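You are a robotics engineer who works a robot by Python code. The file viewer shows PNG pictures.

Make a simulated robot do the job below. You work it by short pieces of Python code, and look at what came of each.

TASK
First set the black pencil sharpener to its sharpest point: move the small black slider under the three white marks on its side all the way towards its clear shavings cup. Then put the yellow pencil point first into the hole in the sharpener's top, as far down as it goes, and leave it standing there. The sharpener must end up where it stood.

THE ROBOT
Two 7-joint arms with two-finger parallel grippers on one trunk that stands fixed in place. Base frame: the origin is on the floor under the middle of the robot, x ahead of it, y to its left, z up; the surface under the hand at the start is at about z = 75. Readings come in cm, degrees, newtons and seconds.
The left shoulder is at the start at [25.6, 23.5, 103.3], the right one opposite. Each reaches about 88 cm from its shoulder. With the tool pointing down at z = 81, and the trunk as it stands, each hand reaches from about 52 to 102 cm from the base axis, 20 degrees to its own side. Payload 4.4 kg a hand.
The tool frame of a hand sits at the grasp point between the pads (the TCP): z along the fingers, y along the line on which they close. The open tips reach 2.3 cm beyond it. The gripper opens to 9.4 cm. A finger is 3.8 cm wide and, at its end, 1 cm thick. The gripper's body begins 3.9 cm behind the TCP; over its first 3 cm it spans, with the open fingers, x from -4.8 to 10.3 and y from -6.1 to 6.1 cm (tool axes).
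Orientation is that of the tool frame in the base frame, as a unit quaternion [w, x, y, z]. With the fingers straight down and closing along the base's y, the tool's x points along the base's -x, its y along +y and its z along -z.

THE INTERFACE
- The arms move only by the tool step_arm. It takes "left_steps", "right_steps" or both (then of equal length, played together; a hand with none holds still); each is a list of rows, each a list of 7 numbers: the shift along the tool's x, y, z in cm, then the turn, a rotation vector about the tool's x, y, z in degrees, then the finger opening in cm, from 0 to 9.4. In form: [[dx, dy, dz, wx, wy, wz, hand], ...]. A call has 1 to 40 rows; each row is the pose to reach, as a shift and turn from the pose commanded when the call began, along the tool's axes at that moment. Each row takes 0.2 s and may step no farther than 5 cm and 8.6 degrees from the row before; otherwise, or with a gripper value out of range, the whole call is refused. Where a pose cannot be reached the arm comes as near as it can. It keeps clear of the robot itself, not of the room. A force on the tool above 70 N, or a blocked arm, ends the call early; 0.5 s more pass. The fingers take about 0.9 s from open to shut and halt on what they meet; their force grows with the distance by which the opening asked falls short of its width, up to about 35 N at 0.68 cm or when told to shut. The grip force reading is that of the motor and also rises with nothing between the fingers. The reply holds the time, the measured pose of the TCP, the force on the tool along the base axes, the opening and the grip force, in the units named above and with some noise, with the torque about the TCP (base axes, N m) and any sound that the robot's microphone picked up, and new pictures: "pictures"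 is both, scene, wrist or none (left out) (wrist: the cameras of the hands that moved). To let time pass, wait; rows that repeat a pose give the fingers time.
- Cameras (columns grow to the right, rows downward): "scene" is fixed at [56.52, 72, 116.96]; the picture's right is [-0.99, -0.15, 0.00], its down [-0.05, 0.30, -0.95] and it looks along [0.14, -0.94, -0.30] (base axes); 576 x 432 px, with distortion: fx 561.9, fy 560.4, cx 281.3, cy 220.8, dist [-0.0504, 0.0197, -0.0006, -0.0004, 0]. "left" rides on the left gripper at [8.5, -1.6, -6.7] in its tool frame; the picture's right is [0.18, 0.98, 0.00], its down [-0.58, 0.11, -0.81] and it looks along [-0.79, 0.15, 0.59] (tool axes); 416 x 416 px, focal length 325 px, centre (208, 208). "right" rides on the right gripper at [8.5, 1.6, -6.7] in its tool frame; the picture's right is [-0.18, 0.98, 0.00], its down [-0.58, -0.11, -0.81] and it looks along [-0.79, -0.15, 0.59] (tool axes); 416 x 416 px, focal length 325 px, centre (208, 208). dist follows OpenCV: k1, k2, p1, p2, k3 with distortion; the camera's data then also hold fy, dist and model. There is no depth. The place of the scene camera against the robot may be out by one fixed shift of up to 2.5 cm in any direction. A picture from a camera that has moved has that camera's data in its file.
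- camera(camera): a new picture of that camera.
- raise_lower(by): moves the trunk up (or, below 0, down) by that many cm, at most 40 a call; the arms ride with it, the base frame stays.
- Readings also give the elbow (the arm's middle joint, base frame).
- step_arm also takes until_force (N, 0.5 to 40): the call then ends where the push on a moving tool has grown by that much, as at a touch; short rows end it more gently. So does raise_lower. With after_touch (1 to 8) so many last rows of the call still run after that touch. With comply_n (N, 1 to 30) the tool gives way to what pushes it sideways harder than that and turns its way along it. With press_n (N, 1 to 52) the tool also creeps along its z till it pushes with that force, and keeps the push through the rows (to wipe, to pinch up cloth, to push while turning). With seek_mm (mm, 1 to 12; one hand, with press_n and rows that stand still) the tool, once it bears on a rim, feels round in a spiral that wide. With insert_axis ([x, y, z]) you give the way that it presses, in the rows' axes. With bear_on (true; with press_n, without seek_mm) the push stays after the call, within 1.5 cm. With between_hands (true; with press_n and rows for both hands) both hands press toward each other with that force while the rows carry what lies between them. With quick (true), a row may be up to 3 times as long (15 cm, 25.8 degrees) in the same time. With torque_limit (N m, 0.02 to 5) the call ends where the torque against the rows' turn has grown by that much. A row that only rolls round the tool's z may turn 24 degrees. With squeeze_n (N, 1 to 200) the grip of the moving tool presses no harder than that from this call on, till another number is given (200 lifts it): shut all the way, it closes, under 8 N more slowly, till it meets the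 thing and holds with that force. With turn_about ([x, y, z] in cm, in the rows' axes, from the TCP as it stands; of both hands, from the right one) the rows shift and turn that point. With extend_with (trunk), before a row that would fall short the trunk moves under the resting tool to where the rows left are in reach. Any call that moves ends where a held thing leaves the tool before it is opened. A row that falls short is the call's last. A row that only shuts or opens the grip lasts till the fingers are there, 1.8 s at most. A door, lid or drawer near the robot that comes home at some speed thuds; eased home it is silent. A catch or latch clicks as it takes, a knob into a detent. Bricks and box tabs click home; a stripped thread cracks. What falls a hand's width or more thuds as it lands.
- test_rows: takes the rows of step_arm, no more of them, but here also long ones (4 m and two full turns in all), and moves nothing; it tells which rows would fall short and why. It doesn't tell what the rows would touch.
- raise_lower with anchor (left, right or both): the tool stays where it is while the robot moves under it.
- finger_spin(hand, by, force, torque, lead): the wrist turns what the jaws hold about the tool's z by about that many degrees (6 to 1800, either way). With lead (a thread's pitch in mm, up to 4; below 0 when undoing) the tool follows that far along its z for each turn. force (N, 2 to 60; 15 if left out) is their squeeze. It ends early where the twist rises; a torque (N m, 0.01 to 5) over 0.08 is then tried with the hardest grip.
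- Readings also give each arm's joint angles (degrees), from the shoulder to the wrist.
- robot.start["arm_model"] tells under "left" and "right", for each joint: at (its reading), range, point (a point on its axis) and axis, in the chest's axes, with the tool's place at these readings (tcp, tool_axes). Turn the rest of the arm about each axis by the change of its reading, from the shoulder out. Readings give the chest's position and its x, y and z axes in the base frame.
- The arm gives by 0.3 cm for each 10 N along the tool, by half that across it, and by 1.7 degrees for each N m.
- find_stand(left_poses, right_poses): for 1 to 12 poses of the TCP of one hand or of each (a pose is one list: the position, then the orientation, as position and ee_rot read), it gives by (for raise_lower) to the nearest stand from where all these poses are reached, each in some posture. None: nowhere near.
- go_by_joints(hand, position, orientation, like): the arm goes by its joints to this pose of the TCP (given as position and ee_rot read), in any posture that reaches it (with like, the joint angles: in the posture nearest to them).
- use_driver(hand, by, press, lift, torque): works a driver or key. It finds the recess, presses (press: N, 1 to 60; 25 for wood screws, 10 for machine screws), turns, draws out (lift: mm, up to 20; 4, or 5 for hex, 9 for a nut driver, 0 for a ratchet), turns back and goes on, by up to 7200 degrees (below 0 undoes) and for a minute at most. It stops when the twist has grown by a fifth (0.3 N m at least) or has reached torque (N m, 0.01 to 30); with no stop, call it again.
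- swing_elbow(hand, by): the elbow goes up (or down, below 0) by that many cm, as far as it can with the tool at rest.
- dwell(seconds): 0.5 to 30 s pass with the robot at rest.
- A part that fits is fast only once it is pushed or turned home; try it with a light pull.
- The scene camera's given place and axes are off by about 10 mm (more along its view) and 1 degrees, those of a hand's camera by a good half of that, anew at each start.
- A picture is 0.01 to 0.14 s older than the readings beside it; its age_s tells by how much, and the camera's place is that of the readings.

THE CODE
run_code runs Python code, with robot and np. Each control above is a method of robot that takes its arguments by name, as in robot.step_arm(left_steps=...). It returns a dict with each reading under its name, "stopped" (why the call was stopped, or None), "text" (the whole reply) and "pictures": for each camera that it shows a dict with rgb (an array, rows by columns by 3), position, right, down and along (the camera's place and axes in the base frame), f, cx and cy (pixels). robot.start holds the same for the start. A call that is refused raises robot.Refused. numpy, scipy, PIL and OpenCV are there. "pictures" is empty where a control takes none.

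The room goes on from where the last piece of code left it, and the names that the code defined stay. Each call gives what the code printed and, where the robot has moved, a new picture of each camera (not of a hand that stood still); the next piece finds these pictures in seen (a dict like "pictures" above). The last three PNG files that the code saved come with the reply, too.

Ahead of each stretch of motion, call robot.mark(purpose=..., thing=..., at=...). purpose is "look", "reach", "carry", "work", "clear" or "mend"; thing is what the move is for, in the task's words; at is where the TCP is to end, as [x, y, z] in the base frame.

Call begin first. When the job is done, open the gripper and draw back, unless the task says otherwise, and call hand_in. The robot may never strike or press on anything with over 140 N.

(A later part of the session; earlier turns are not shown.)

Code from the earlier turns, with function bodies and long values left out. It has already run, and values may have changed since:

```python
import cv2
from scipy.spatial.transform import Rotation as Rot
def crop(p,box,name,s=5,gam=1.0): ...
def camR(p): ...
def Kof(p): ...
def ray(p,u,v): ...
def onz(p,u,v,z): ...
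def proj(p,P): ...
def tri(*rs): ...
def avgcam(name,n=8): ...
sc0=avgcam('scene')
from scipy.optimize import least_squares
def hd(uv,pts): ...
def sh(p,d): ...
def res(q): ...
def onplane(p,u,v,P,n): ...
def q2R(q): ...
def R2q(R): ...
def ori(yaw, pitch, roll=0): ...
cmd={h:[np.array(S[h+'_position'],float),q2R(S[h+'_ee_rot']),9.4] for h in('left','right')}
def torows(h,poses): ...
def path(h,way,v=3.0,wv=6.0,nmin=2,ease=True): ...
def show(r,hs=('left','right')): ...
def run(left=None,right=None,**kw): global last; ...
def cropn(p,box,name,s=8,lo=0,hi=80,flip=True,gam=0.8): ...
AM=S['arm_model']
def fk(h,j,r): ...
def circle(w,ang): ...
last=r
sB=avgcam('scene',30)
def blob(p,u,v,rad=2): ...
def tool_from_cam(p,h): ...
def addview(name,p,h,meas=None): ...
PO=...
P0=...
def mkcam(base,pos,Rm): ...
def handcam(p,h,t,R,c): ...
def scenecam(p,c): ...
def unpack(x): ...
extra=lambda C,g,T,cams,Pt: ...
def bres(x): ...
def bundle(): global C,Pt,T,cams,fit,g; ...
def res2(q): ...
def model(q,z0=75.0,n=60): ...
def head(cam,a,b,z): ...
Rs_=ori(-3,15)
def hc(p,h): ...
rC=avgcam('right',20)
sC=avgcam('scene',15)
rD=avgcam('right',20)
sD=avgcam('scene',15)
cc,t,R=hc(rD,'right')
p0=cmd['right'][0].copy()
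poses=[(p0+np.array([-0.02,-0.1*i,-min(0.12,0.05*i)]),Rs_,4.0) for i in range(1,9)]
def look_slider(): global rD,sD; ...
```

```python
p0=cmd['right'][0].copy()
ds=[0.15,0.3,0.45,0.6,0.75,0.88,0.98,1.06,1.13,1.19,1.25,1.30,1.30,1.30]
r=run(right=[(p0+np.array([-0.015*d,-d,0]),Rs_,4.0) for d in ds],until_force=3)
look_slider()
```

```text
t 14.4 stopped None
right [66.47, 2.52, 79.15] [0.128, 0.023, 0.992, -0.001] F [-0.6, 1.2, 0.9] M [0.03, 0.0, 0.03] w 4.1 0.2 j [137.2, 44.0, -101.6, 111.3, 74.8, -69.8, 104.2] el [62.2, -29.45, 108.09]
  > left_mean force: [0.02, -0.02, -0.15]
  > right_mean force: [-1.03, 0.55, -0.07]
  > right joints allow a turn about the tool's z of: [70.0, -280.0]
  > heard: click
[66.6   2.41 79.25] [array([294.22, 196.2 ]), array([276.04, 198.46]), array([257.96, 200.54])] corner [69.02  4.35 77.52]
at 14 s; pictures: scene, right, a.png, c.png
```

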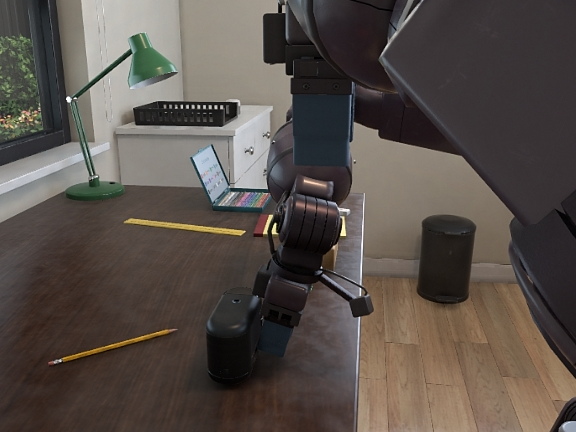

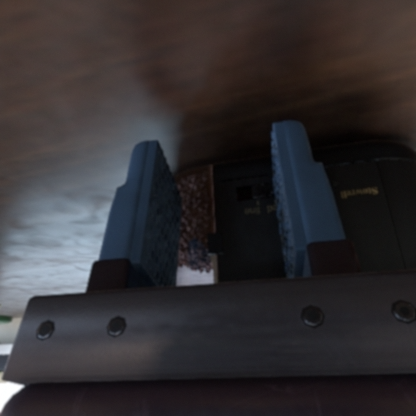

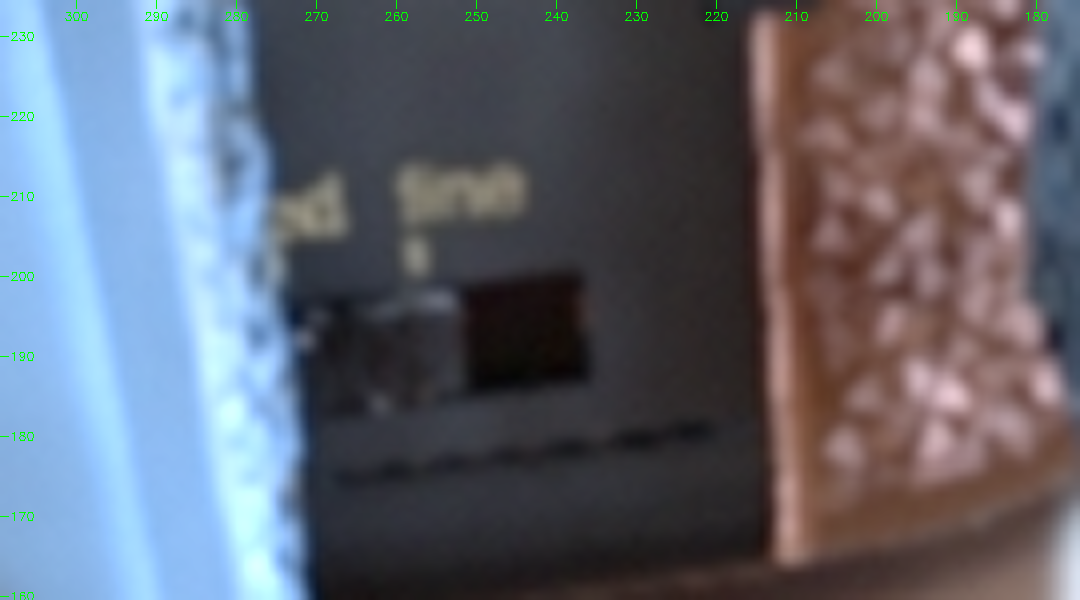

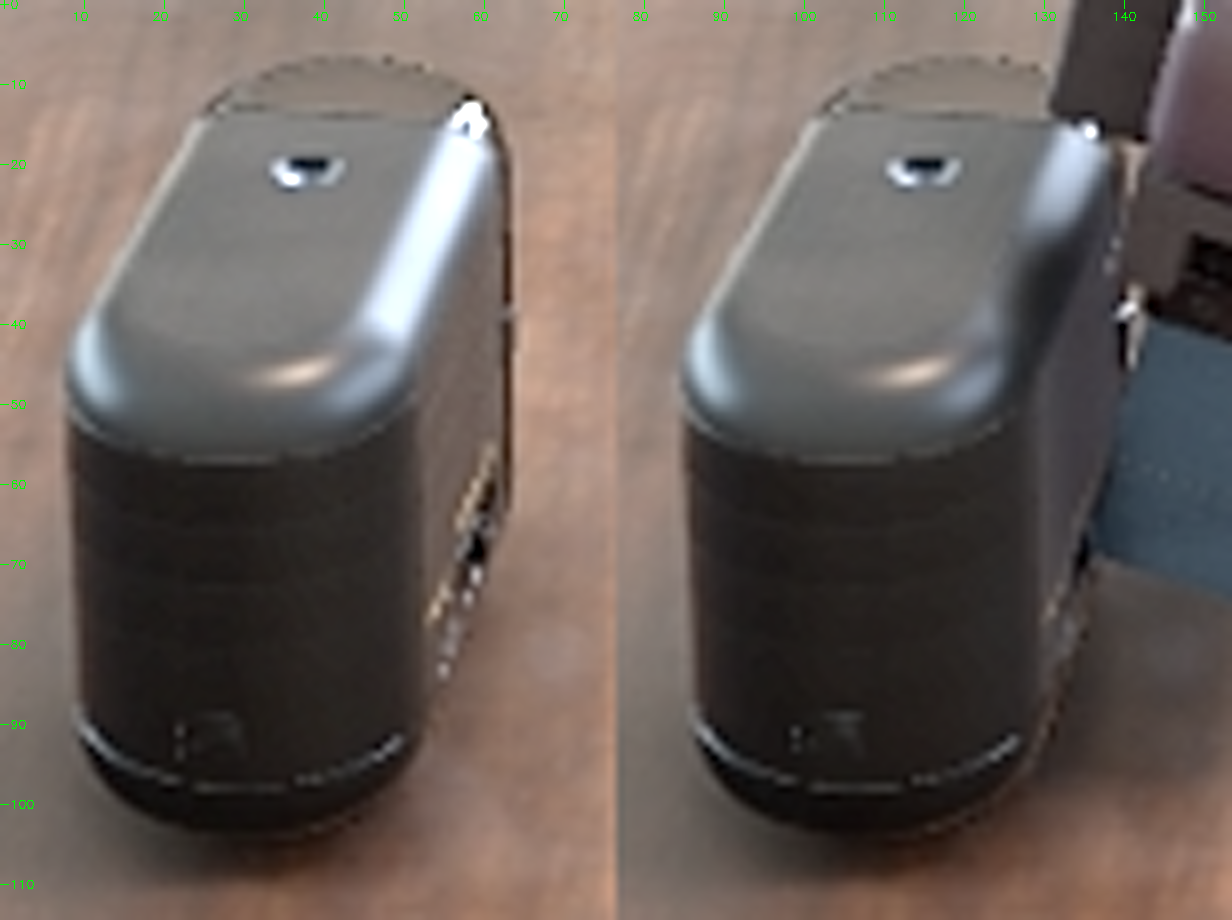

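```python
sE=avgcam('scene',40);rE=avgcam('right',40)
def shift(a,b,box):
    x0,y0,x1,y1=box
    A=np.array(a['rgb'],np.float32).mean(2)[y0:y1,x0:x1];B=np.array(b['rgb'],np.float32).mean(2)[y0:y1,x0:x1]
    W=np.eye(2,3,dtype=np.float32)
    c,W=cv2.findTransformECC(A,B,W,cv2.MOTION_TRANSLATION,(3,200,1e-7),None,1);return np.round(W[:,2],2),round(c,3)
for nm,box in dict(hole=(226,292,246,308),topleft=(200,312,226,342),botleft=(200,362,240,390),pencil=(40,345,90,372)).items():
    print(nm,shift(sB,sC,box),shift(sB,sE,box))
print([np.array(blob(rE,257.5,202.5))])
fs=cropn(sE,(240,325,290,375),'a.png',18,0,80,False)
fs=cropn(rE,(225,165,295,220),'b.png',15,0,45)
cc,t,R=hc(rE,'right')
for x in(68.7,68.9,69.1): print(x,proj(cams['sc'],[x,5.0,77.5]))
print(proj(cams['sc'],Pt['led']),proj(cams['sc'],Pt['d1']),[proj(cams['sc'],t+R.apply([x,2.7,2.25])) for x in(-1.9,1.9)])
```

```text
hole (array([ 0.24, -0.1 ], dtype=float32), 0.808) (array([ 0.08, -0.09], dtype=float32), 0.92)
topleft (array([0.02, 0.01], dtype=float32), 1.0) (array([0.01, 0.02], dtype=float32), 0.999)
botleft (array([-0.03, -0.02], dtype=float32), 0.999) (array([-0.09, -0.11], dtype=float32), 0.995)
pencil (array([-0.01,  0.01], dtype=float32), 0.999) (array([-0.02,  0.02], dtype=float32), 0.999)
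[array([257.42, 202.53])]
68.7 [258.75 348.03]
68.9 [257.3  347.91]
69.1 [255.85 347.79]
[255.16 353.94] [256.92 344.69] [array([255.56, 347.34]), array([282.15, 356.45])]
at 14 s; pictures: a.png, b.png
```

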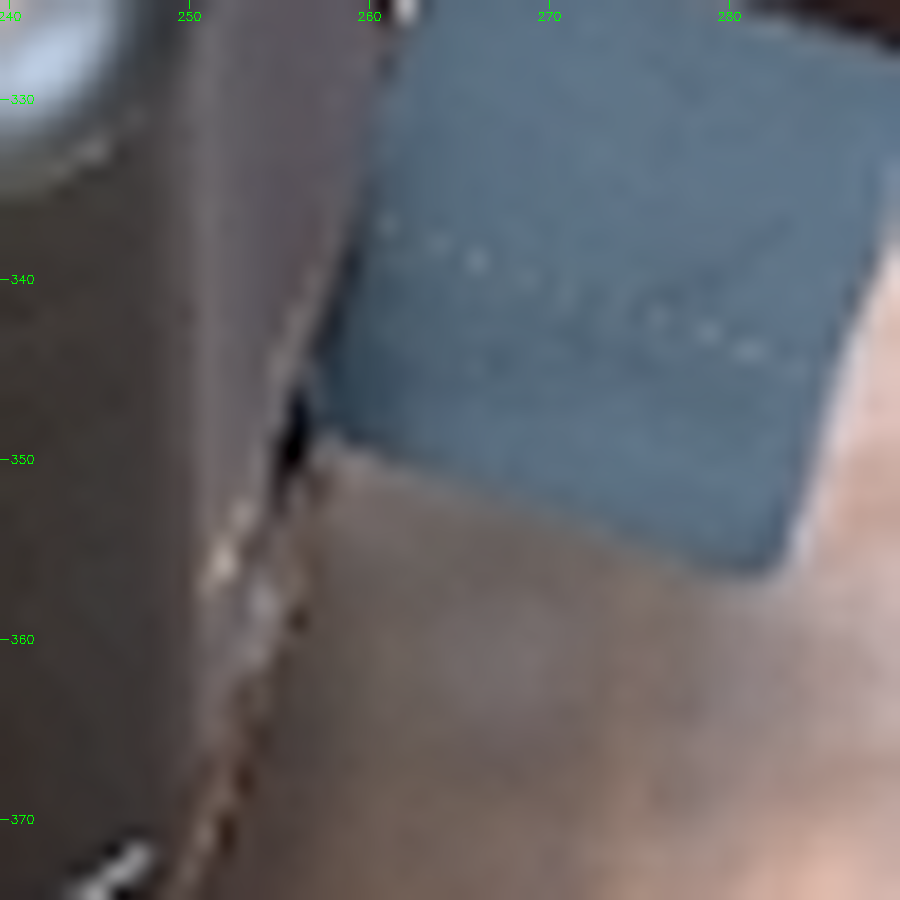

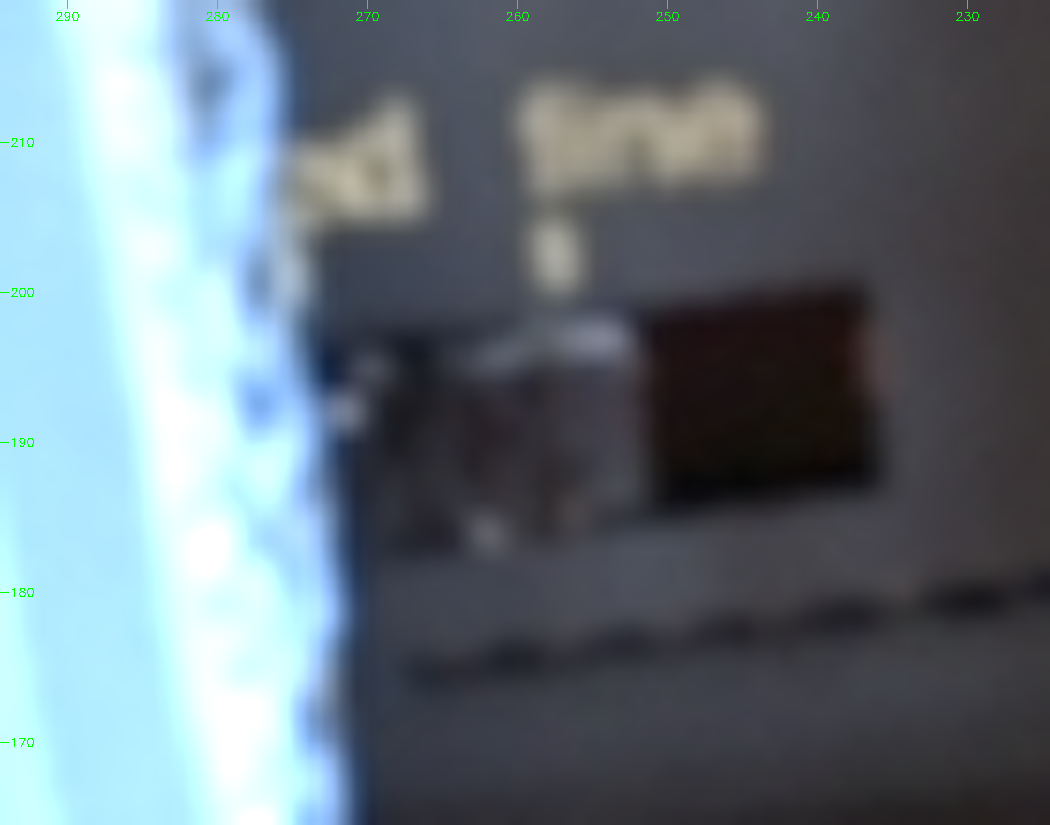

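```python
p0=cmd['right'][0].copy()
robot.mark(purpose="work",thing="slider on the pencil sharpener",at=list(map(float,p0+[0.08,-0.85,0])))
ds=[0.02,0.08,0.16,0.25,0.35,0.45,0.5,0.5,0.5]
r=run(right=[(p0+np.array([min(0.09,0.05*(i+1)),-d,0]),Rs_,4.0) for i,d in enumerate(ds)],until_force=4)
look_slider()
for nm,box in dict(far=(216,288,244,308),topleft=(200,312,226,342),botleft=(200,362,240,390)).items(): print(nm,shift(sE,sD,box))
```

```text
t 16.4 stopped None
right [66.54, 1.96, 79.09] [0.128, 0.023, 0.992, -0.001] F [-0.3, 0.4, -0.5] M [0.02, -0.03, 0.03] w 4.09 0.0 j [137.1, 44.8, -101.6, 111.8, 74.6, -69.7, 104.0] el [62.55, -30.07, 108.06]
  > left_mean force: [-0.19, 0.51, -0.09]
  > right_mean force: [-1.14, -0.16, 0.0]
  > right joints allow a turn about the tool's z of: [70.0, -280.0]
[66.63  1.84 79.07] [array([308.94, 198.04]), array([290.35, 200.3 ]), array([271.86, 202.39])] corner [69.05  3.77 77.33]
far (array([-0.38, -0.1 ], dtype=float32), 0.869)
topleft (array([-0.11, -0.08], dtype=float32), 0.996)
botleft (array([-0.1 , -0.08], dtype=float32), 0.991)
at 16 s; pictures: scene, right, a.png, c.png
```

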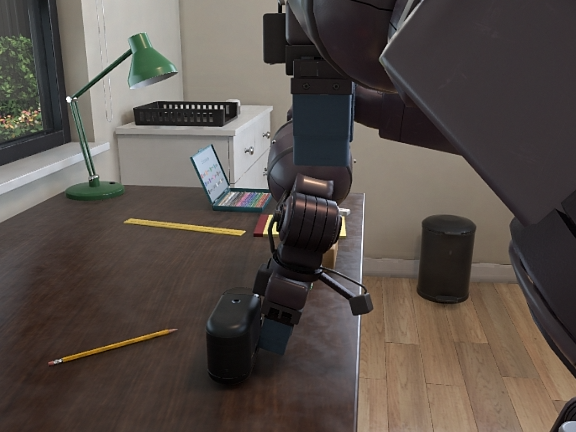

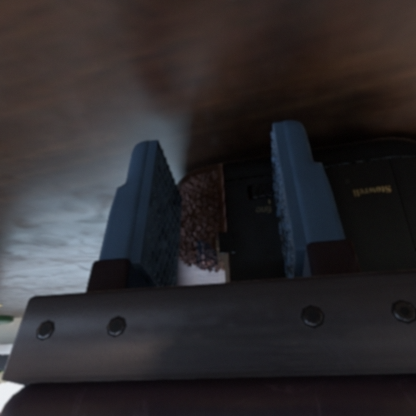

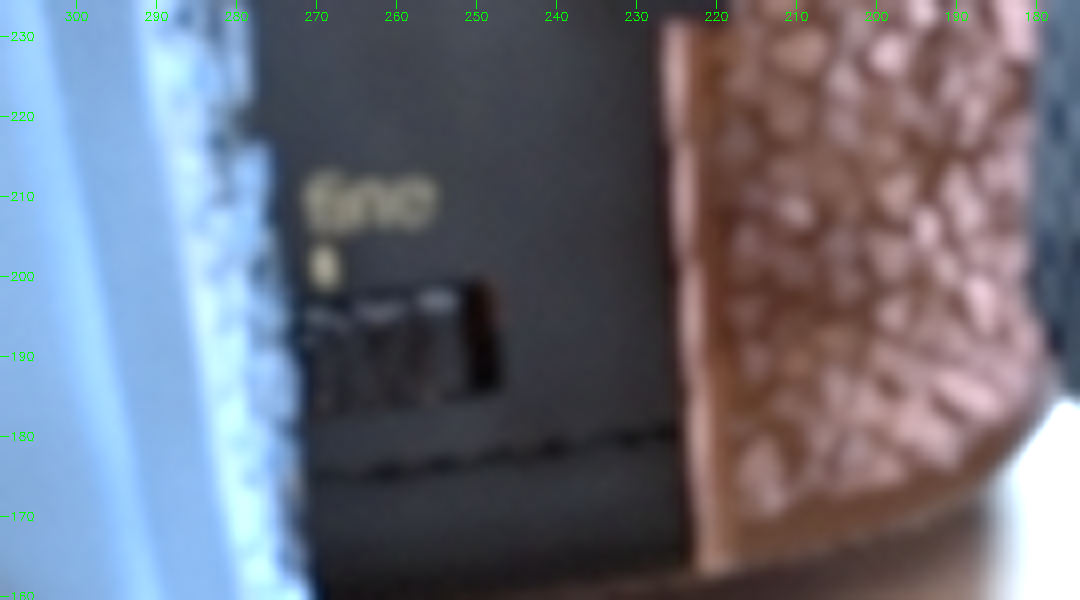

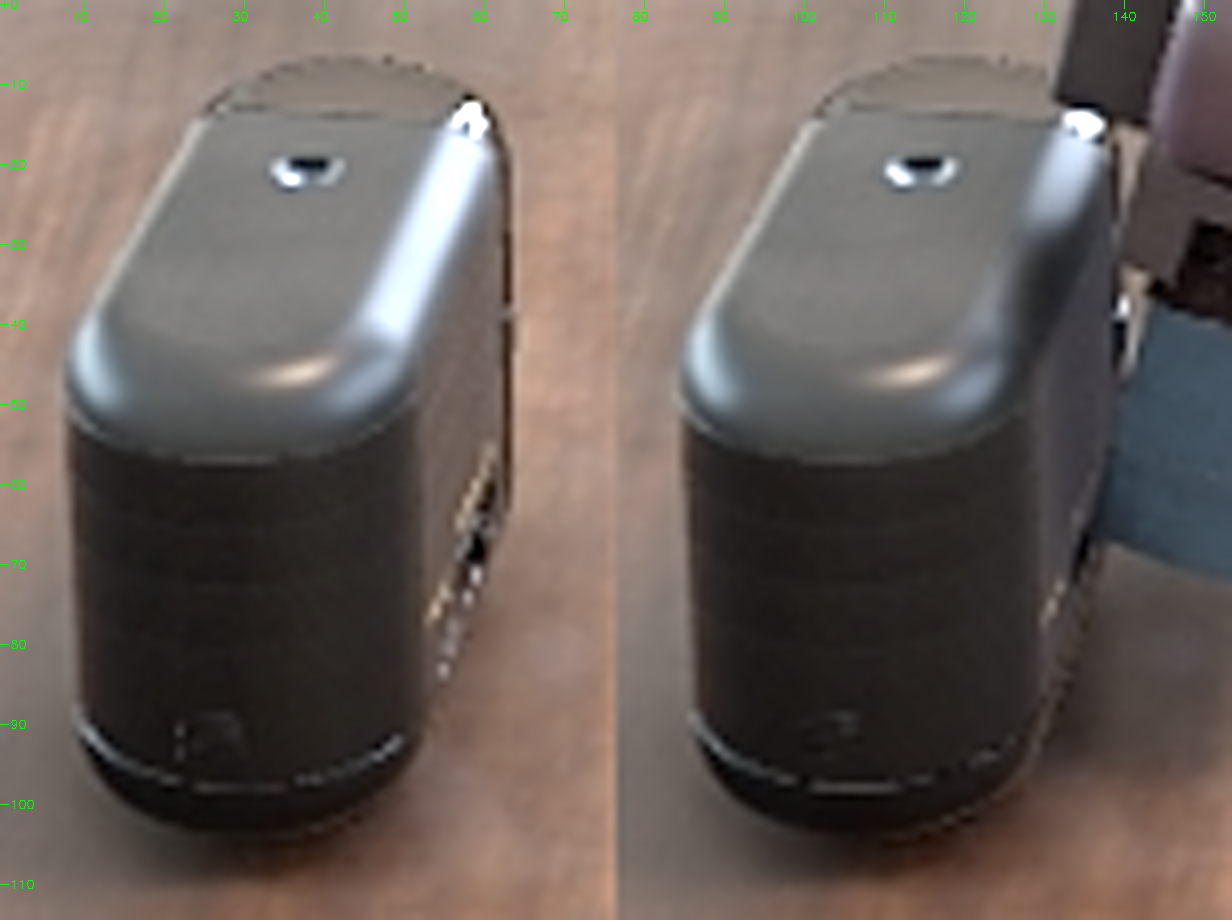

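```python
p0=cmd['right'][0].copy();sF=sD
ds=[0.08,0.16,0.24,0.31,0.37,0.40,0.40,0.40]
r=run(right=[(p0+np.array([0,-d,0]),Rs_,4.0) for i,d in enumerate(ds)],until_force=3)
look_slider()
for nm,box in dict(far=(216,288,244,308),topleft=(200,312,226,342),botleft=(200,362,240,390)).items(): print(nm,shift(sF,sD,box))
```

```text
t 18.2 stopped None
right [66.63, 1.63, 79.14] [0.129, 0.023, 0.991, 0.0] F [0.3, 3.2, 1.0] M [0.08, -0.03, 0.04] w 4.13 1.3 j [137.0, 45.4, -101.7, 112.3, 74.4, -69.6, 103.8] el [62.23, -30.48, 108.24]
  > left_mean force: [-0.01, -0.19, 0.18]
  > right_mean force: [-0.34, 2.12, 1.11]
  > right joints allow a turn about the tool's z of: [70.0, -280.0]
  > heard: click
[66.66  1.45 79.24] [array([317.61, 192.67]), array([298.9 , 195.02]), array([280.3 , 197.21])] corner [69.07  3.4  77.51]
far (array([-0.32, -0.04], dtype=float32), 0.641)
topleft (array([ 0.59, -0.34], dtype=float32), 0.981)
botleft (array([ 0.47, -0.46], dtype=float32), 0.978)
at 18 s; pictures: scene, right, a.png, c.png
```

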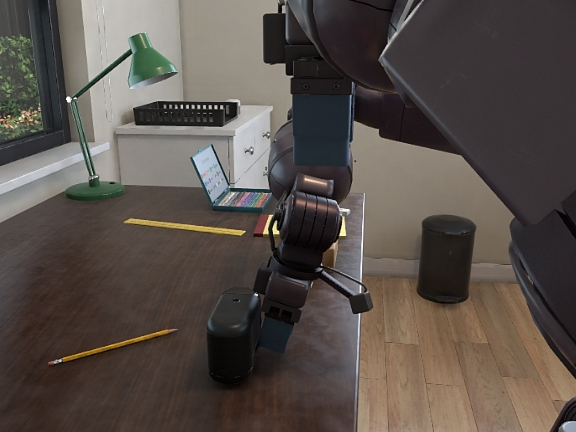

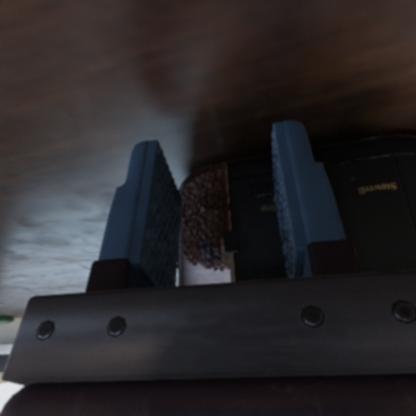

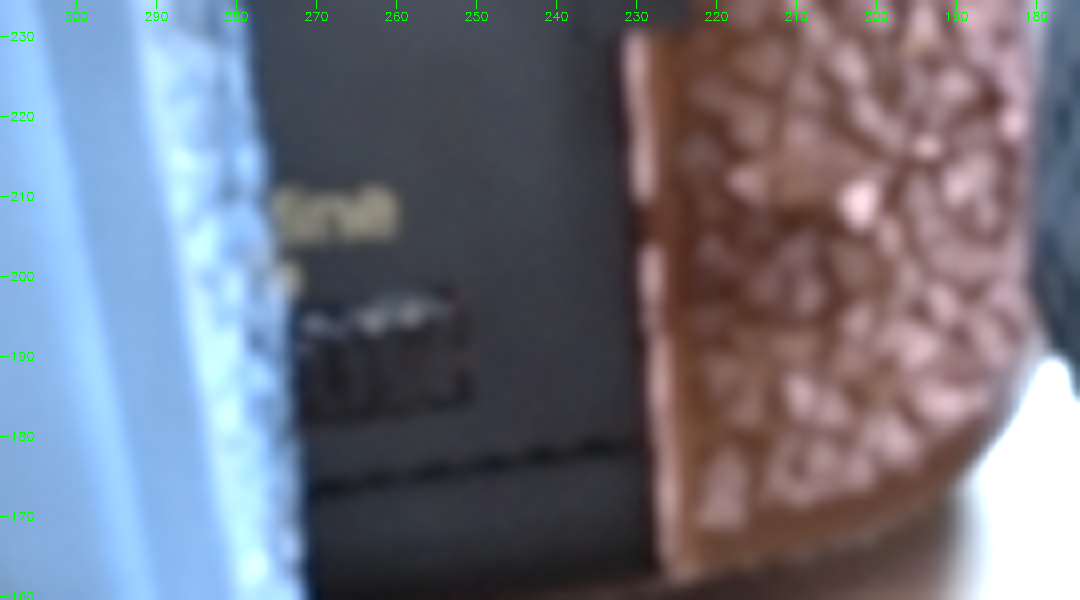

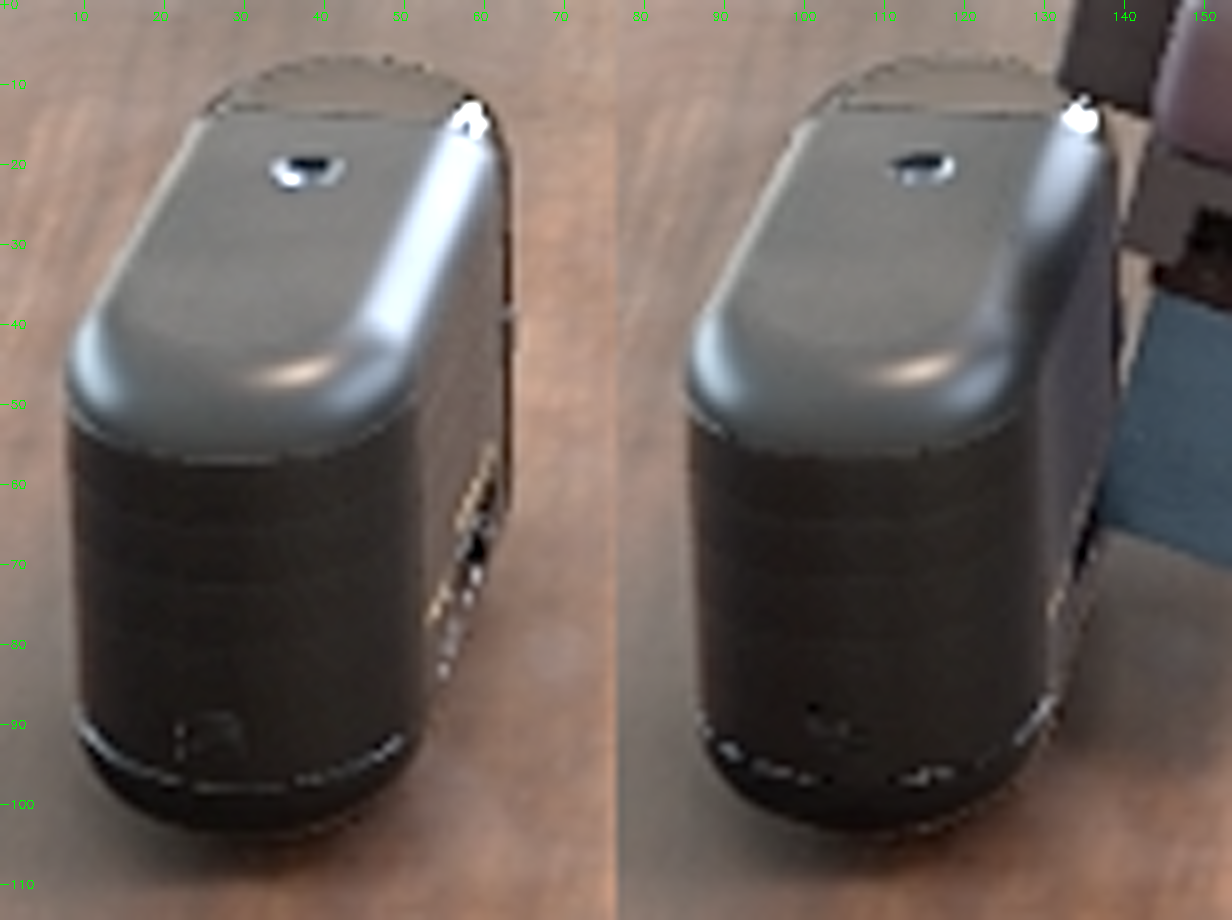

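```python
def sim(h,j,poses):
    j=np.array(j,float);out=[];lo,hi=np.array(AM[h]['range']).T
    for p,R,w in poses:
        j0=np.clip(j,lo+1e-3,hi-1e-3)
        def f(q):
            _,t,M=fk(h,q,last);U,_,V=np.linalg.svd(M)
            return np.r_[t-p,Rot.from_matrix(U@V@R.as_matrix().T).as_rotvec()*30,(q-j0)*0.01]
        j=least_squares(f,j0,bounds=(lo,hi)).x;pts,t,_=fk(h,j,last);out.append((j.copy(),pts[3],pts[5],np.linalg.norm(t-p)))
    return out
pd=Pt['eraser']-Pt['tip'];pd[2]=0;PL=np.linalg.norm(pd);pd/=PL;pyaw=np.degrees(np.arctan2(pd[1],pd[0]));G=Pt['tip']+13.5*pd;print(PL,pyaw,G)
pr0=cmd['right'][0].copy()
save=[x for x in cmd['right']]
first=[(pr0+[-0.25,0,0],Rs_,4.0),(pr0+[-0.9,0,0.05],Rs_,4.0),(pr0+[-2.0,-0.1,0.6],Rs_,4.0)]
cmd['right']=list(first[-1])
WATCH=np.array([61.9,-10.5,89]);
rest=path('right',[(pr0+[-4.2,-2.5,4],ori(8,16),5),(WATCH,ori(50,22),8.0)],v=2.0,wv=4.6,ease=False)
cmd['right']=save
pR=first+rest
pL=path('left',[([85,12,95],ori(pyaw*0.75,0),5),([G[0],G[1],82.5],ori(pyaw,0),3.5)],v=4.0)
print(len(pR),len(pL))
n=max(len(pR),len(pL));pR+=[pR[-1]]*(n-len(pR));pL+=[pL[-1]]*(n-len(pL))
for o in sim('right',last['right_joint angles'],pR)[::3]: print(*o)
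oL=sim('left',last['left_joint angles'],pL)
for o in oL[::3]+oL[-1:]: print(*o)
print(robot.test_rows(left_steps=torows('left',pL),right_steps=torows('right',pR))['text'])
print('tray',[onz(cams['l0'],*uv,76) for uv in((241,49),(395,85),(362,131),(228,110))])
save=list(cmd['left']);cmd['left']=[np.array([G[0],G[1],77.5]),ori(pyaw,0),0]
pc=path('left',[([G[0]-1,G[1],84],ori(pyaw-3,5),0),([83,6,97],ori(5,50),0),([70.4,5,99.5],ori(-35,90),0),([70.4,5,92],ori(-35,90),0)]);cmd['left']=save
for o in sim('left',oL[-1][0],pc)[::3]: print(*o)
```

```text
18.811084557378805 41.013083712578414 [92.87  6.86 75.44]
15 16
[ 137.25   45.28 -101.7   112.62   74.36  -70.09  104.58] [ 62.17 -30.3  108.39] [62.11  1.68 94.9 ] 0.000210766002677692
[ 139.38   48.09 -101.2   119.73   74.17  -70.92  104.39] [ 61.62 -31.79 110.03] [59.11  0.28 97.01] 0.0010450469220123324
[ 142.2    55.79 -100.85  127.03   74.13  -68.17   91.4 ] [ 59.81 -36.21 112.36] [ 57.65  -3.8  100.11] 0.0012389526780879137
[ 143.92   64.02 -100.71  131.41   75.17  -63.8    74.94] [ 57.3  -40.87 113.7 ] [ 57.45  -8.07 102.37] 0.001593925335591507
[ 144.67   72.18 -100.83  134.08   77.9   -58.89   56.01] [ 54.29 -45.28 114.18] [ 57.65 -12.33 103.79] 0.001969347298444336
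[ 144.35   77.28 -101.23  134.93   80.42  -55.47   42.15] [ 52.19 -47.88 113.98] [ 57.99 -15.14 104.02] 5.318138344801036e-06
[ 125.14   90.56  -41.71  120.01  118.71 -115.     68.68] [ 45.23  54.34 111.4 ] [ 59.23  26.9  127.39] 0.00093210904795277
[ 125.7    78.66  -48.05  109.92  107.82 -113.98   74.23] [ 51.53  49.78 109.54] [ 67.04  22.56 124.47] 0.0019454598221151304
[ 125.38   65.82  -55.15   94.88   95.89 -109.72   78.2 ] [ 56.99  43.58 106.97] [ 76.23  17.29 118.95] 0.001891372899137346
[ 124.68   53.81  -60.63   77.44   87.16 -103.54   80.69] [ 60.56  36.9  104.24] [ 84.04  12.6  112.18] 0.0023785113500135614
[123.33  40.78 -64.85  55.98  81.05 -95.24  79.07] [ 62.57  29.11 100.9 ] [ 90.39   8.54 103.57] 0.004358903669984585
[122.75  32.95 -66.39  41.86  79.06 -90.29  76.23] [62.84 24.25 99.12] [92.87  6.86 98.7 ] 0.0015118383511603605
[122.75  32.95 -66.39  41.86  79.06 -90.29  76.23] [62.84 24.25 99.12] [92.87  6.86 98.7 ] 0.0015118383511603605
every row is in reach
tray [array([70.52, 33.8 , 76.  ]), array([71.53, 56.53, 76.  ]), array([79.96, 56.55, 76.  ]), array([79.99, 34.31, 76.  ])]
[119.77  31.05 -67.25  39.31  77.95 -86.3   74.95] [62.52 23.54 96.81] [92.8   6.82 93.96] 0.0025423607071534933
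[121.69  34.57 -67.6   46.93  77.06 -88.97  77.85] [62.73 25.45 98.63] [91.69  6.34 97.85] 0.0022744259551528054
[124.17  41.69 -69.06  64.04  71.85 -89.55  81.56] [ 62.53  29.51 101.37] [ 87.34   5.31 103.11] 0.002951922559147449
[126.61  48.57 -70.93  81.96  62.96 -88.08  83.43] [ 61.73  33.4  103.93] [ 80.86   4.57 106.68] 0.0017480913410144816
[128.41  53.97 -72.97  97.08  52.41 -86.4   83.99] [ 60.69  36.4  105.74] [ 74.29   4.55 107.92] 0.0012578186458127275
[127.71  59.38 -74.25 110.81  40.09 -81.74  85.1 ] [ 59.28  39.64 106.12] [ 68.18   6.1  106.82] 0.0013212452468677343
[124.09  65.49 -73.62 124.62  25.95 -74.44  88.36] [ 57.22  43.45 105.28] [ 61.89   9.06 104.8 ] 0.0013772586089774387
[118.7   70.39 -72.97 134.06   8.69 -65.54  91.14] [ 55.07  46.59 103.75] [ 57.49  12.   102.08] 0.0016137764452882934
[112.13  73.2  -71.8  135.43  -8.52 -53.91  94.74] [ 53.28  48.68 101.68] [57.13 14.29 99.05] 0.0012598053691395565
[104.71  70.59 -73.56 133.25 -19.19 -53.5   97.65] [53.04 48.46 97.75] [57.13 14.29 93.25] 0.0009454789712654857
at 18 s; pictures: scene
```

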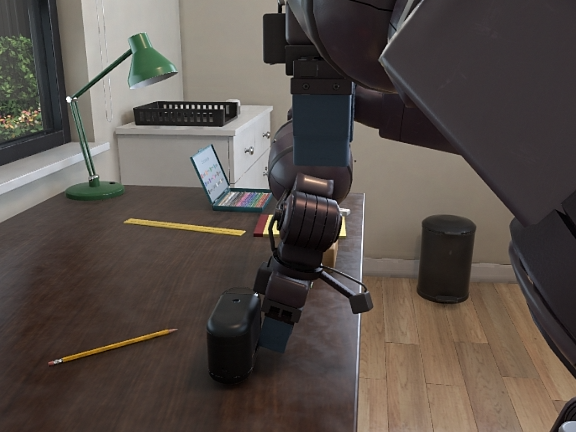

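```python
robot.mark(purpose="clear",thing="slider on the pencil sharpener",at=list(map(float,WATCH)))
r=run(right=first+rest)
rW=avgcam('right',30);sW=avgcam('scene',20)
fW=cropn(rW,(110,110,320,290),'a.png',5,0,130)
fsW=cropn(sW,(195,270,275,330),'b.png',12,0,140,False)
```

```text
t 21.6 stopped None
right [61.86, -10.57, 88.89] [0.175, -0.417, 0.888, 0.082] F [-0.2, 1.1, 0.6] M [-0.02, -0.03, 0.0] w 7.98 0.0 j [145.3, 77.4, -102.5, 135.1, 80.2, -54.6, 42.0] el [52.15, -47.79, 114.37]
  > right joints allow a turn about the tool's z of: [130.0, -210.0]
at 22 s; pictures: scene, right, a.png, b.png
```

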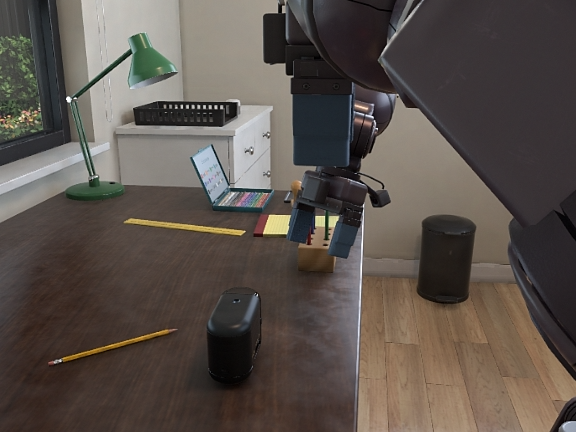

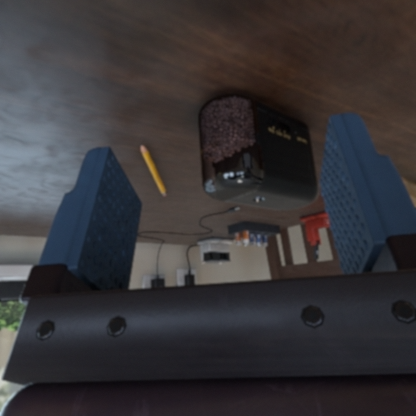

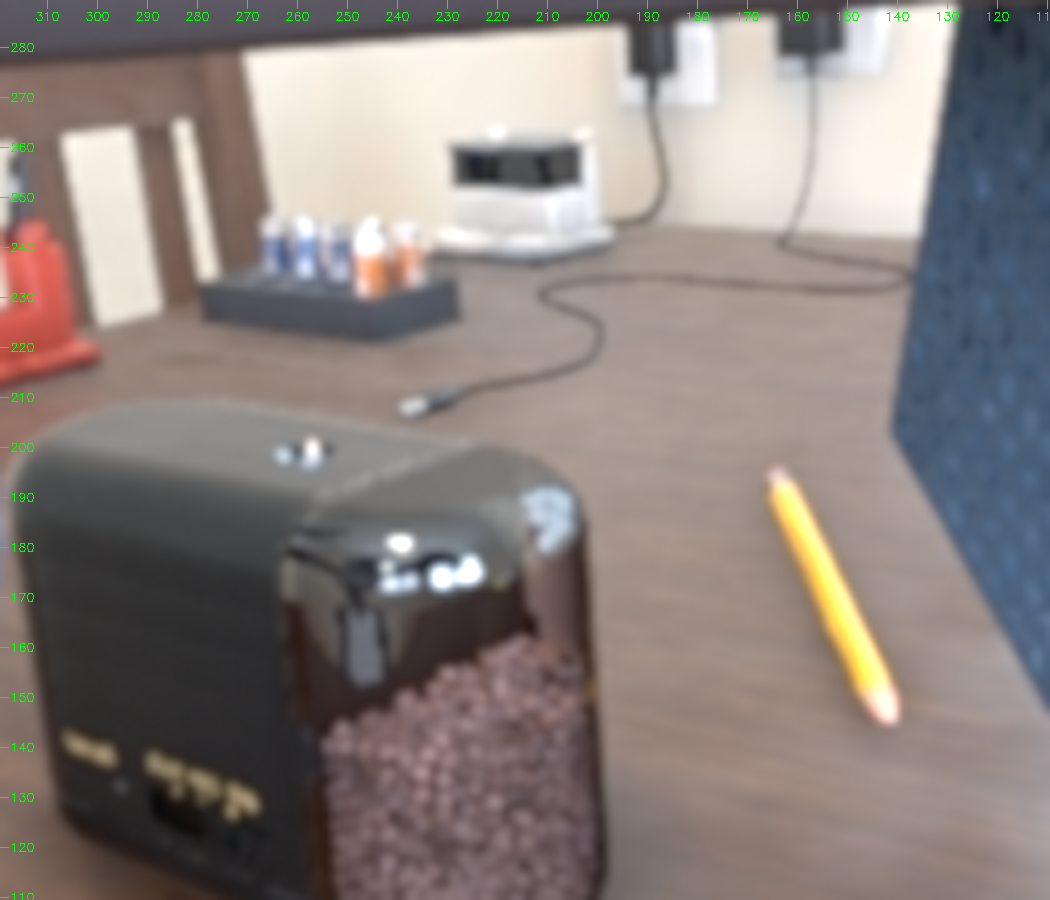

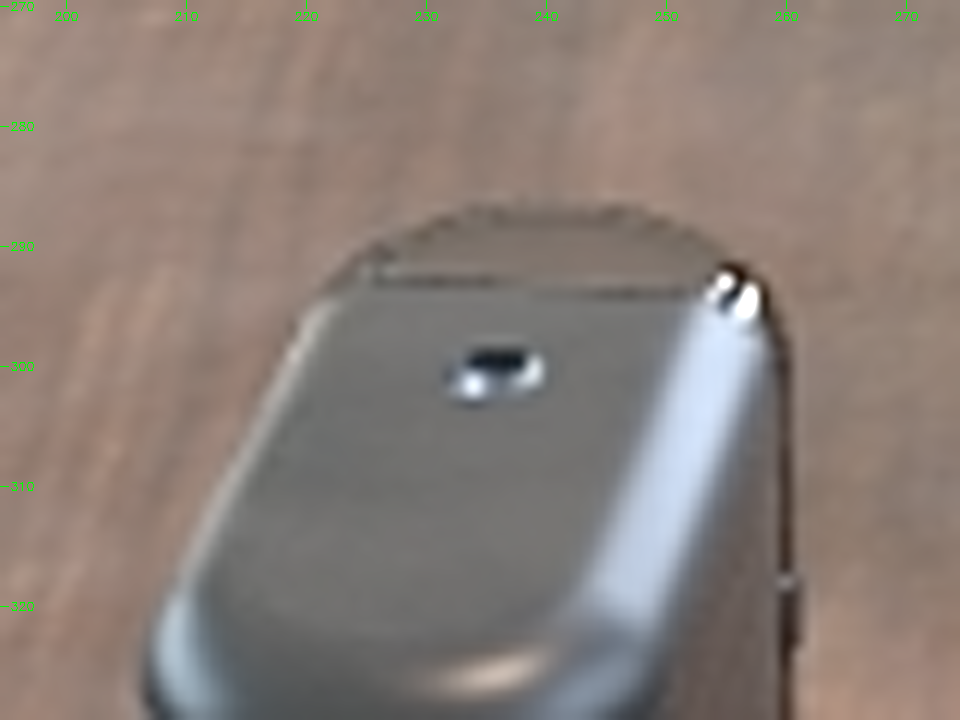

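```python
fh=cropn(rW,(240,188,278,210),'a.png',24,20,160)
fp_=cropn(rW,(130,135,180,205),'b.png',12,20,200)
cropn(rW,(255,108,312,148),'c.png',16,0,50)
addview('rW',rW,'right',last['right_position'])
PO['tip']['rW']=(141.2,145.3);PO['eraser']['rW']=(164,194.7)
PO['plug']={'l0':(174.5,175.3),'rW':(239,207.8)};P0['plug']=[100,30,75.3]
PO['hole2']={'rW':(258.5,199.2),'sc':(235.7,300.4)};P0['hole2']=[72,3.8,83.7]
extra=lambda C,g,T,cams,Pt:[[(Pt['tip'][2]-Pt['eraser'][2])/0.05,(Pt['tip'][2]-75.4)/0.5,(Pt['tip'][2]-Pt['plug'][2])/0.15],(Pt['hole2']-Pt['hole']-[0.04,-0.08,0])/[0.05,0.06,0.01]]
bundle()
```

```text
{'right': array([ 0.89, -0.4 , -0.24,  0.44,  0.05, -0.06]), 'left': array([ 0.04,  0.25,  0.62,  0.21, -0.29, -0.11]), 'sc': array([-0.98, -1.5 ,  0.44, -0.3 , -0.07, -0.02])} [ 1.79  2.27 -2.79]
{'led': array([68.84,  6.93, 77.73]), 'd1': array([68.94,  5.16, 78.09]), 'd2': array([68.93,  4.4 , 78.08]), 'd3': array([68.92,  3.63, 78.07]), 'hole': array([71.94,  3.88, 83.77]), 'gold': array([69.  ,  7.83, 78.16]), 'eraser': array([96.92, 10.3 , 75.46]), 'tip': array([82.7 , -2.  , 75.46]), 'red': array([ 65.77, -30.12,  94.03]), 'plug': array([96.73, 27.79, 75.52]), 'hole2': array([71.98,  3.8 , 83.77])}
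[0.2, -1.4, -0.9, -0.2, -0.6, 0.7, -0.6, -0.1, 1.0, 0.6, 0.1, 0.7, -0.4, -0.1, 0.7, -0.6, 0.4, 0.9, -1.8, 0.2, 1.6, -1.5, -0.9, 0.1, 0.8, -0.1, 0.1, 0.0, 1.0, 0.5, -0.6, 0.1, 1.0, -0.7, -0.8, -0.1, 0.3, -0.3, -0.4, 0.3, -0.4, -0.5, -0.0, -0.3, 0.3, -0.3, 0.3, 0.2, 0.1, 0.0, -0.1, -0.0, 0.0, 0.0, -0.0, -0.0, 0.0, 0.0, -0.0, -0.0, 0.1, 0.0, -0.1, -0.0, -0.1, 0.6, 0.3, 0.6, 0.1, -0.3, -0.0, 0.0, -0.4, -0.5, -0.5, 0.1, -0.5, 0.2, 0.0, 0.8, 0.5, 0.9, -0.1, 0.1, 0.5, -0.6, -0.8, -0.8, -0.2, -0.4, 0.3, 0.2, 0.0, 0.1, 0.2, -0.2, -0.2, -0.2, -0.1, 0.0, 0.3, 0.5, 0.1, 0.6, 1.4, 0.4, -0.6, -0.2, 2.0, -0.9, -0.5, 0.9, 0.1, -0.1, -0.7, -1.0, 0.3, -0.4, -0.1, -0.0, -0.6, -0.5, -1.0, -0.2, 0.4, -0.0, -0.4, 0.5, -0.9, -0.0, -0.1, 0.1, 0.4, -0.1, 0.1, 0.7, -0.1, 0.5, 0.2, -0.2, 0.5, -0.4, -0.0, -0.7, 0.0, 0.1, -0.0, 0.0, -0.1, -0.0, 0.1, -0.2, -0.0, 0.1, 0.1, -0.3, 0.1, -0.0, 0.0]
at 22 s; pictures: a.png, b.png, c.png
```

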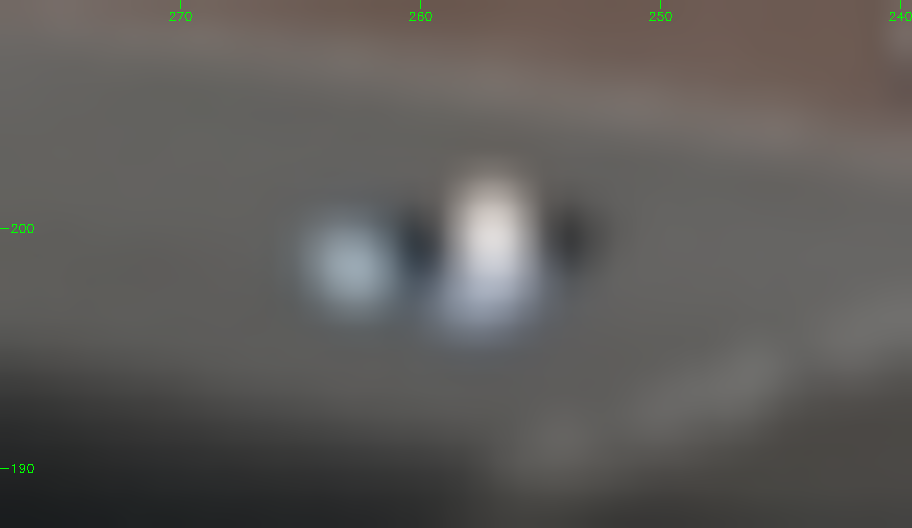

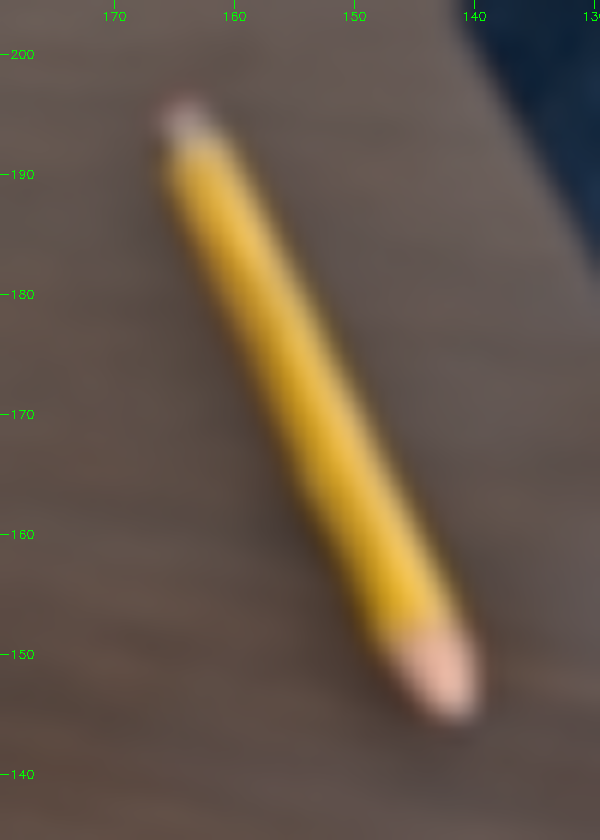

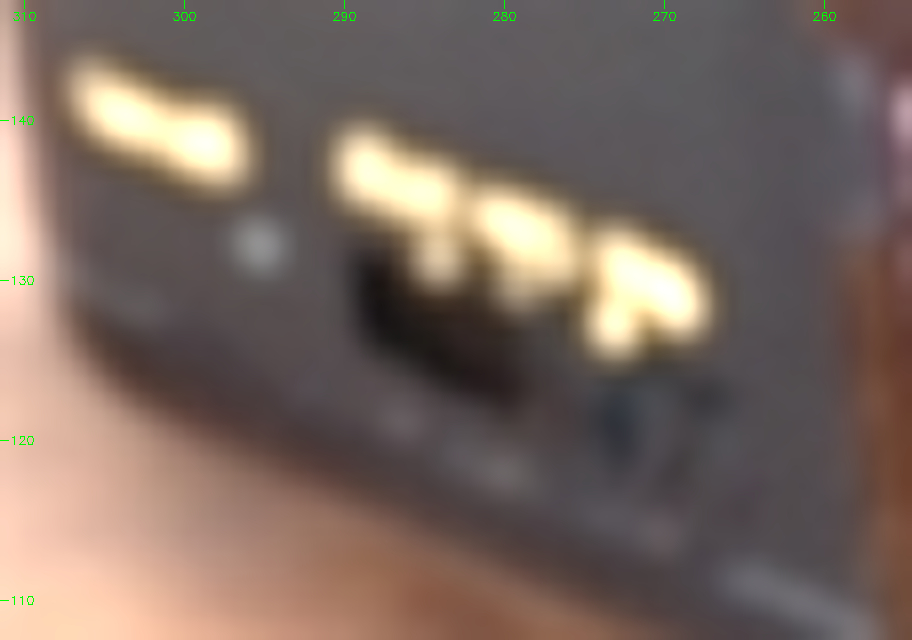

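```python
pd=Pt['eraser']-Pt['tip'];pd[2]=0;PL=np.linalg.norm(pd);pd/=PL;pyaw=np.degrees(np.arctan2(pd[1],pd[0]));G=Pt['tip']+13.3*pd
cmd['left'][0]=T['l0'][0].copy()
robot.mark(purpose="reach",thing="yellow pencil",at=[float(G[0]),float(G[1]),77.5])
r=run(left=path('left',[([85,12,95],ori(pyaw*0.75,0),5),([G[0],G[1],80.5],ori(pyaw,0),3.2)],v=4.0))
lA=avgcam('left',12);rP=avgcam('right',12);sP=avgcam('scene',8)
cl,t,R=hc(lA,'left');print(G,t,R2q(R),proj(cl,[Pt['tip']+d*pd for d in(8,11,13.3,16,18.8)]))
cropn(lA,(100,0,320,220),'a.png',5,0,200,False)
```

```text
t 25.6 stopped None
left [92.67, 6.77, 80.71] [0.001, -0.349, 0.937, 0.001] F [-0.2, -0.2, 0.2] M [0.01, -0.01, 0.0] w 3.12 0.0 j [124.2, 33.5, -75.6, 42.1, 86.4, -85.6, 76.7] el [62.87, 24.6, 99.3]
  > left joints allow a turn about the tool's z of: [240.0, -90.0]
[92.76  6.7  75.46] [92.79  6.83 80.57] [np.float64(0.0005304874444788795), np.float64(-0.34848723900388906), np.float64(0.9373131920909176), np.float64(0.0005854629383267362)] [[232.7  -36.64]
 [212.71  61.68]
 [202.15 113.62]
 [192.89 159.16]
 [185.63 194.87]]
at 26 s; pictures: scene, left, a.png
```

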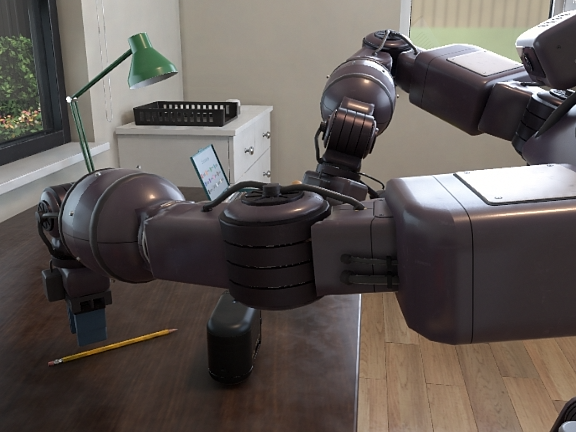

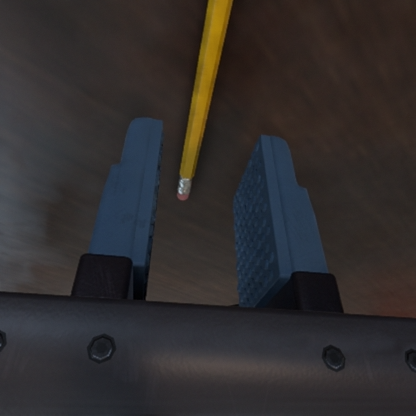

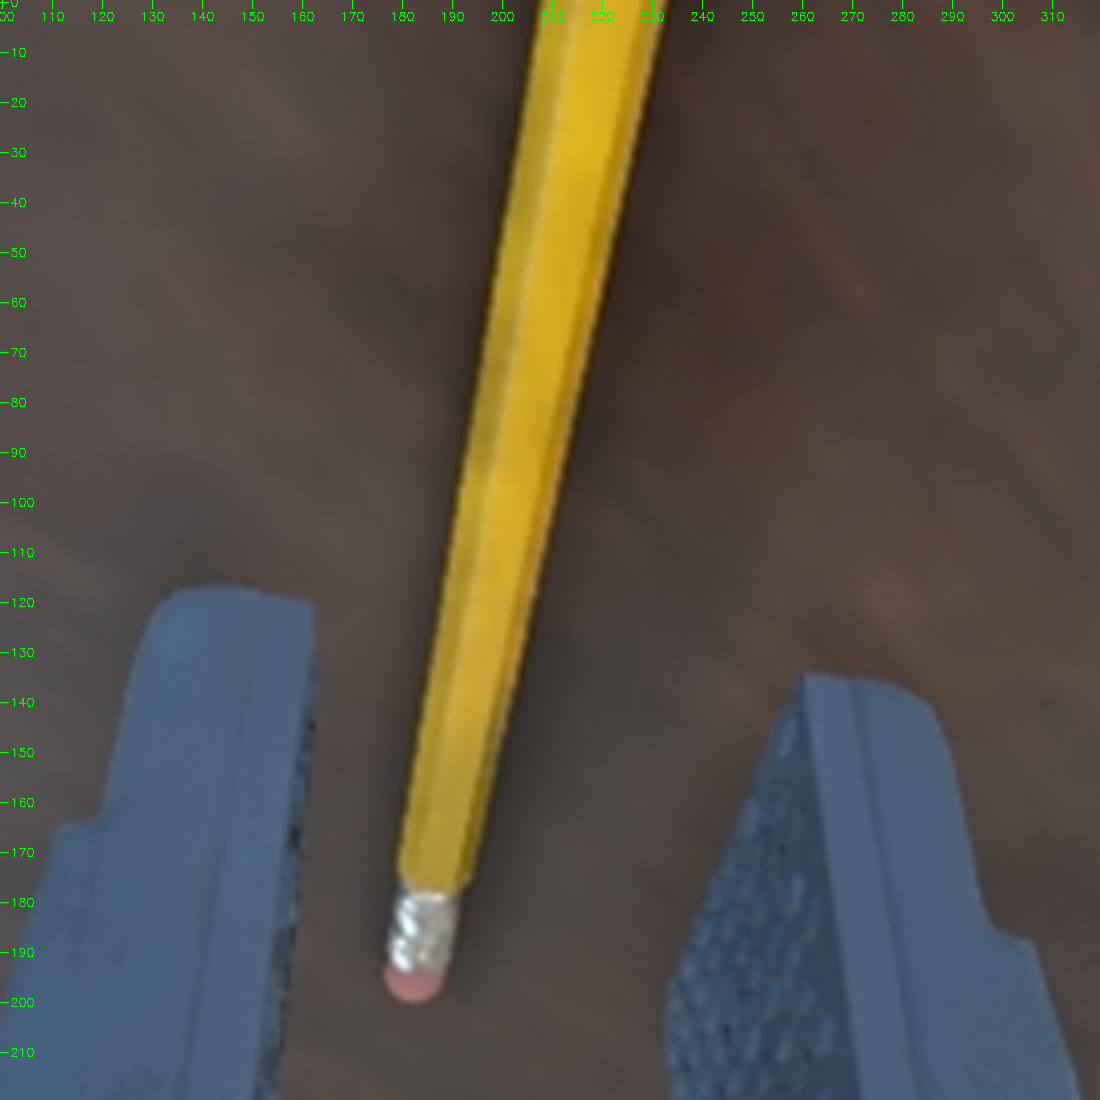

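```python
a=onz(cl,219.7,2,75.45);b=onz(cl,182.3,194.5,75.45);print(a,b,R.inv().apply(a-t),R.inv().apply(b-t))
la,lb=R.inv().apply(a-t),R.inv().apply(b-t);off=np.interp(0,[lb[0],la[0]],[lb[1],la[1]])
RG=cmd['left'][1];p0=cmd['left'][0].copy();sv=RG.apply([0,off,0]);print(off)
zs=[80.1,79.6,79.1,78.6,78.2,77.9,77.7,77.58,77.48,77.4,77.4,77.4]
r=run(left=[(np.r_[(p0+sv*min(1,(i+1)/4))[:2],z],RG,3.2) for i,z in enumerate(zs)],until_force=3)
lB=avgcam('left',8);sP=avgcam('scene',12);rP=avgcam('right',8)
cl2,t2,R2=hc(lB,'left');print(t2,proj(cl2,b))
cropn(sP,(35,310,135,385),'a.png',10,0,160,False)
cropn(lB,(100,60,320,280),'b.png',4,0,200,False)
```

```text
[89.65  3.81 75.45] [97.05 10.17 75.45] [ 4.35 -0.25  5.12] [-5.41 -0.26  5.13]
-0.2522212714615774
t 28.2 stopped None
left [92.91, 6.5, 77.39] [0.0, -0.349, 0.937, 0.001] F [1.3, 0.3, -0.8] M [0.04, 0.0, 0.02] w 3.12 0.2 j [122.1, 31.1, -75.4, 38.5, 85.2, -83.3, 75.1] el [62.99, 22.96, 97.75]
  > left_mean force: [-0.19, -0.06, 0.07]
  > right_mean force: [-0.34, 0.21, 0.67]
  > left joints allow a turn about the tool's z of: [240.0, -90.0]
[92.88  6.67 77.23] [182.38 248.74]
at 28 s; pictures: scene, left, a.png, b.png
```

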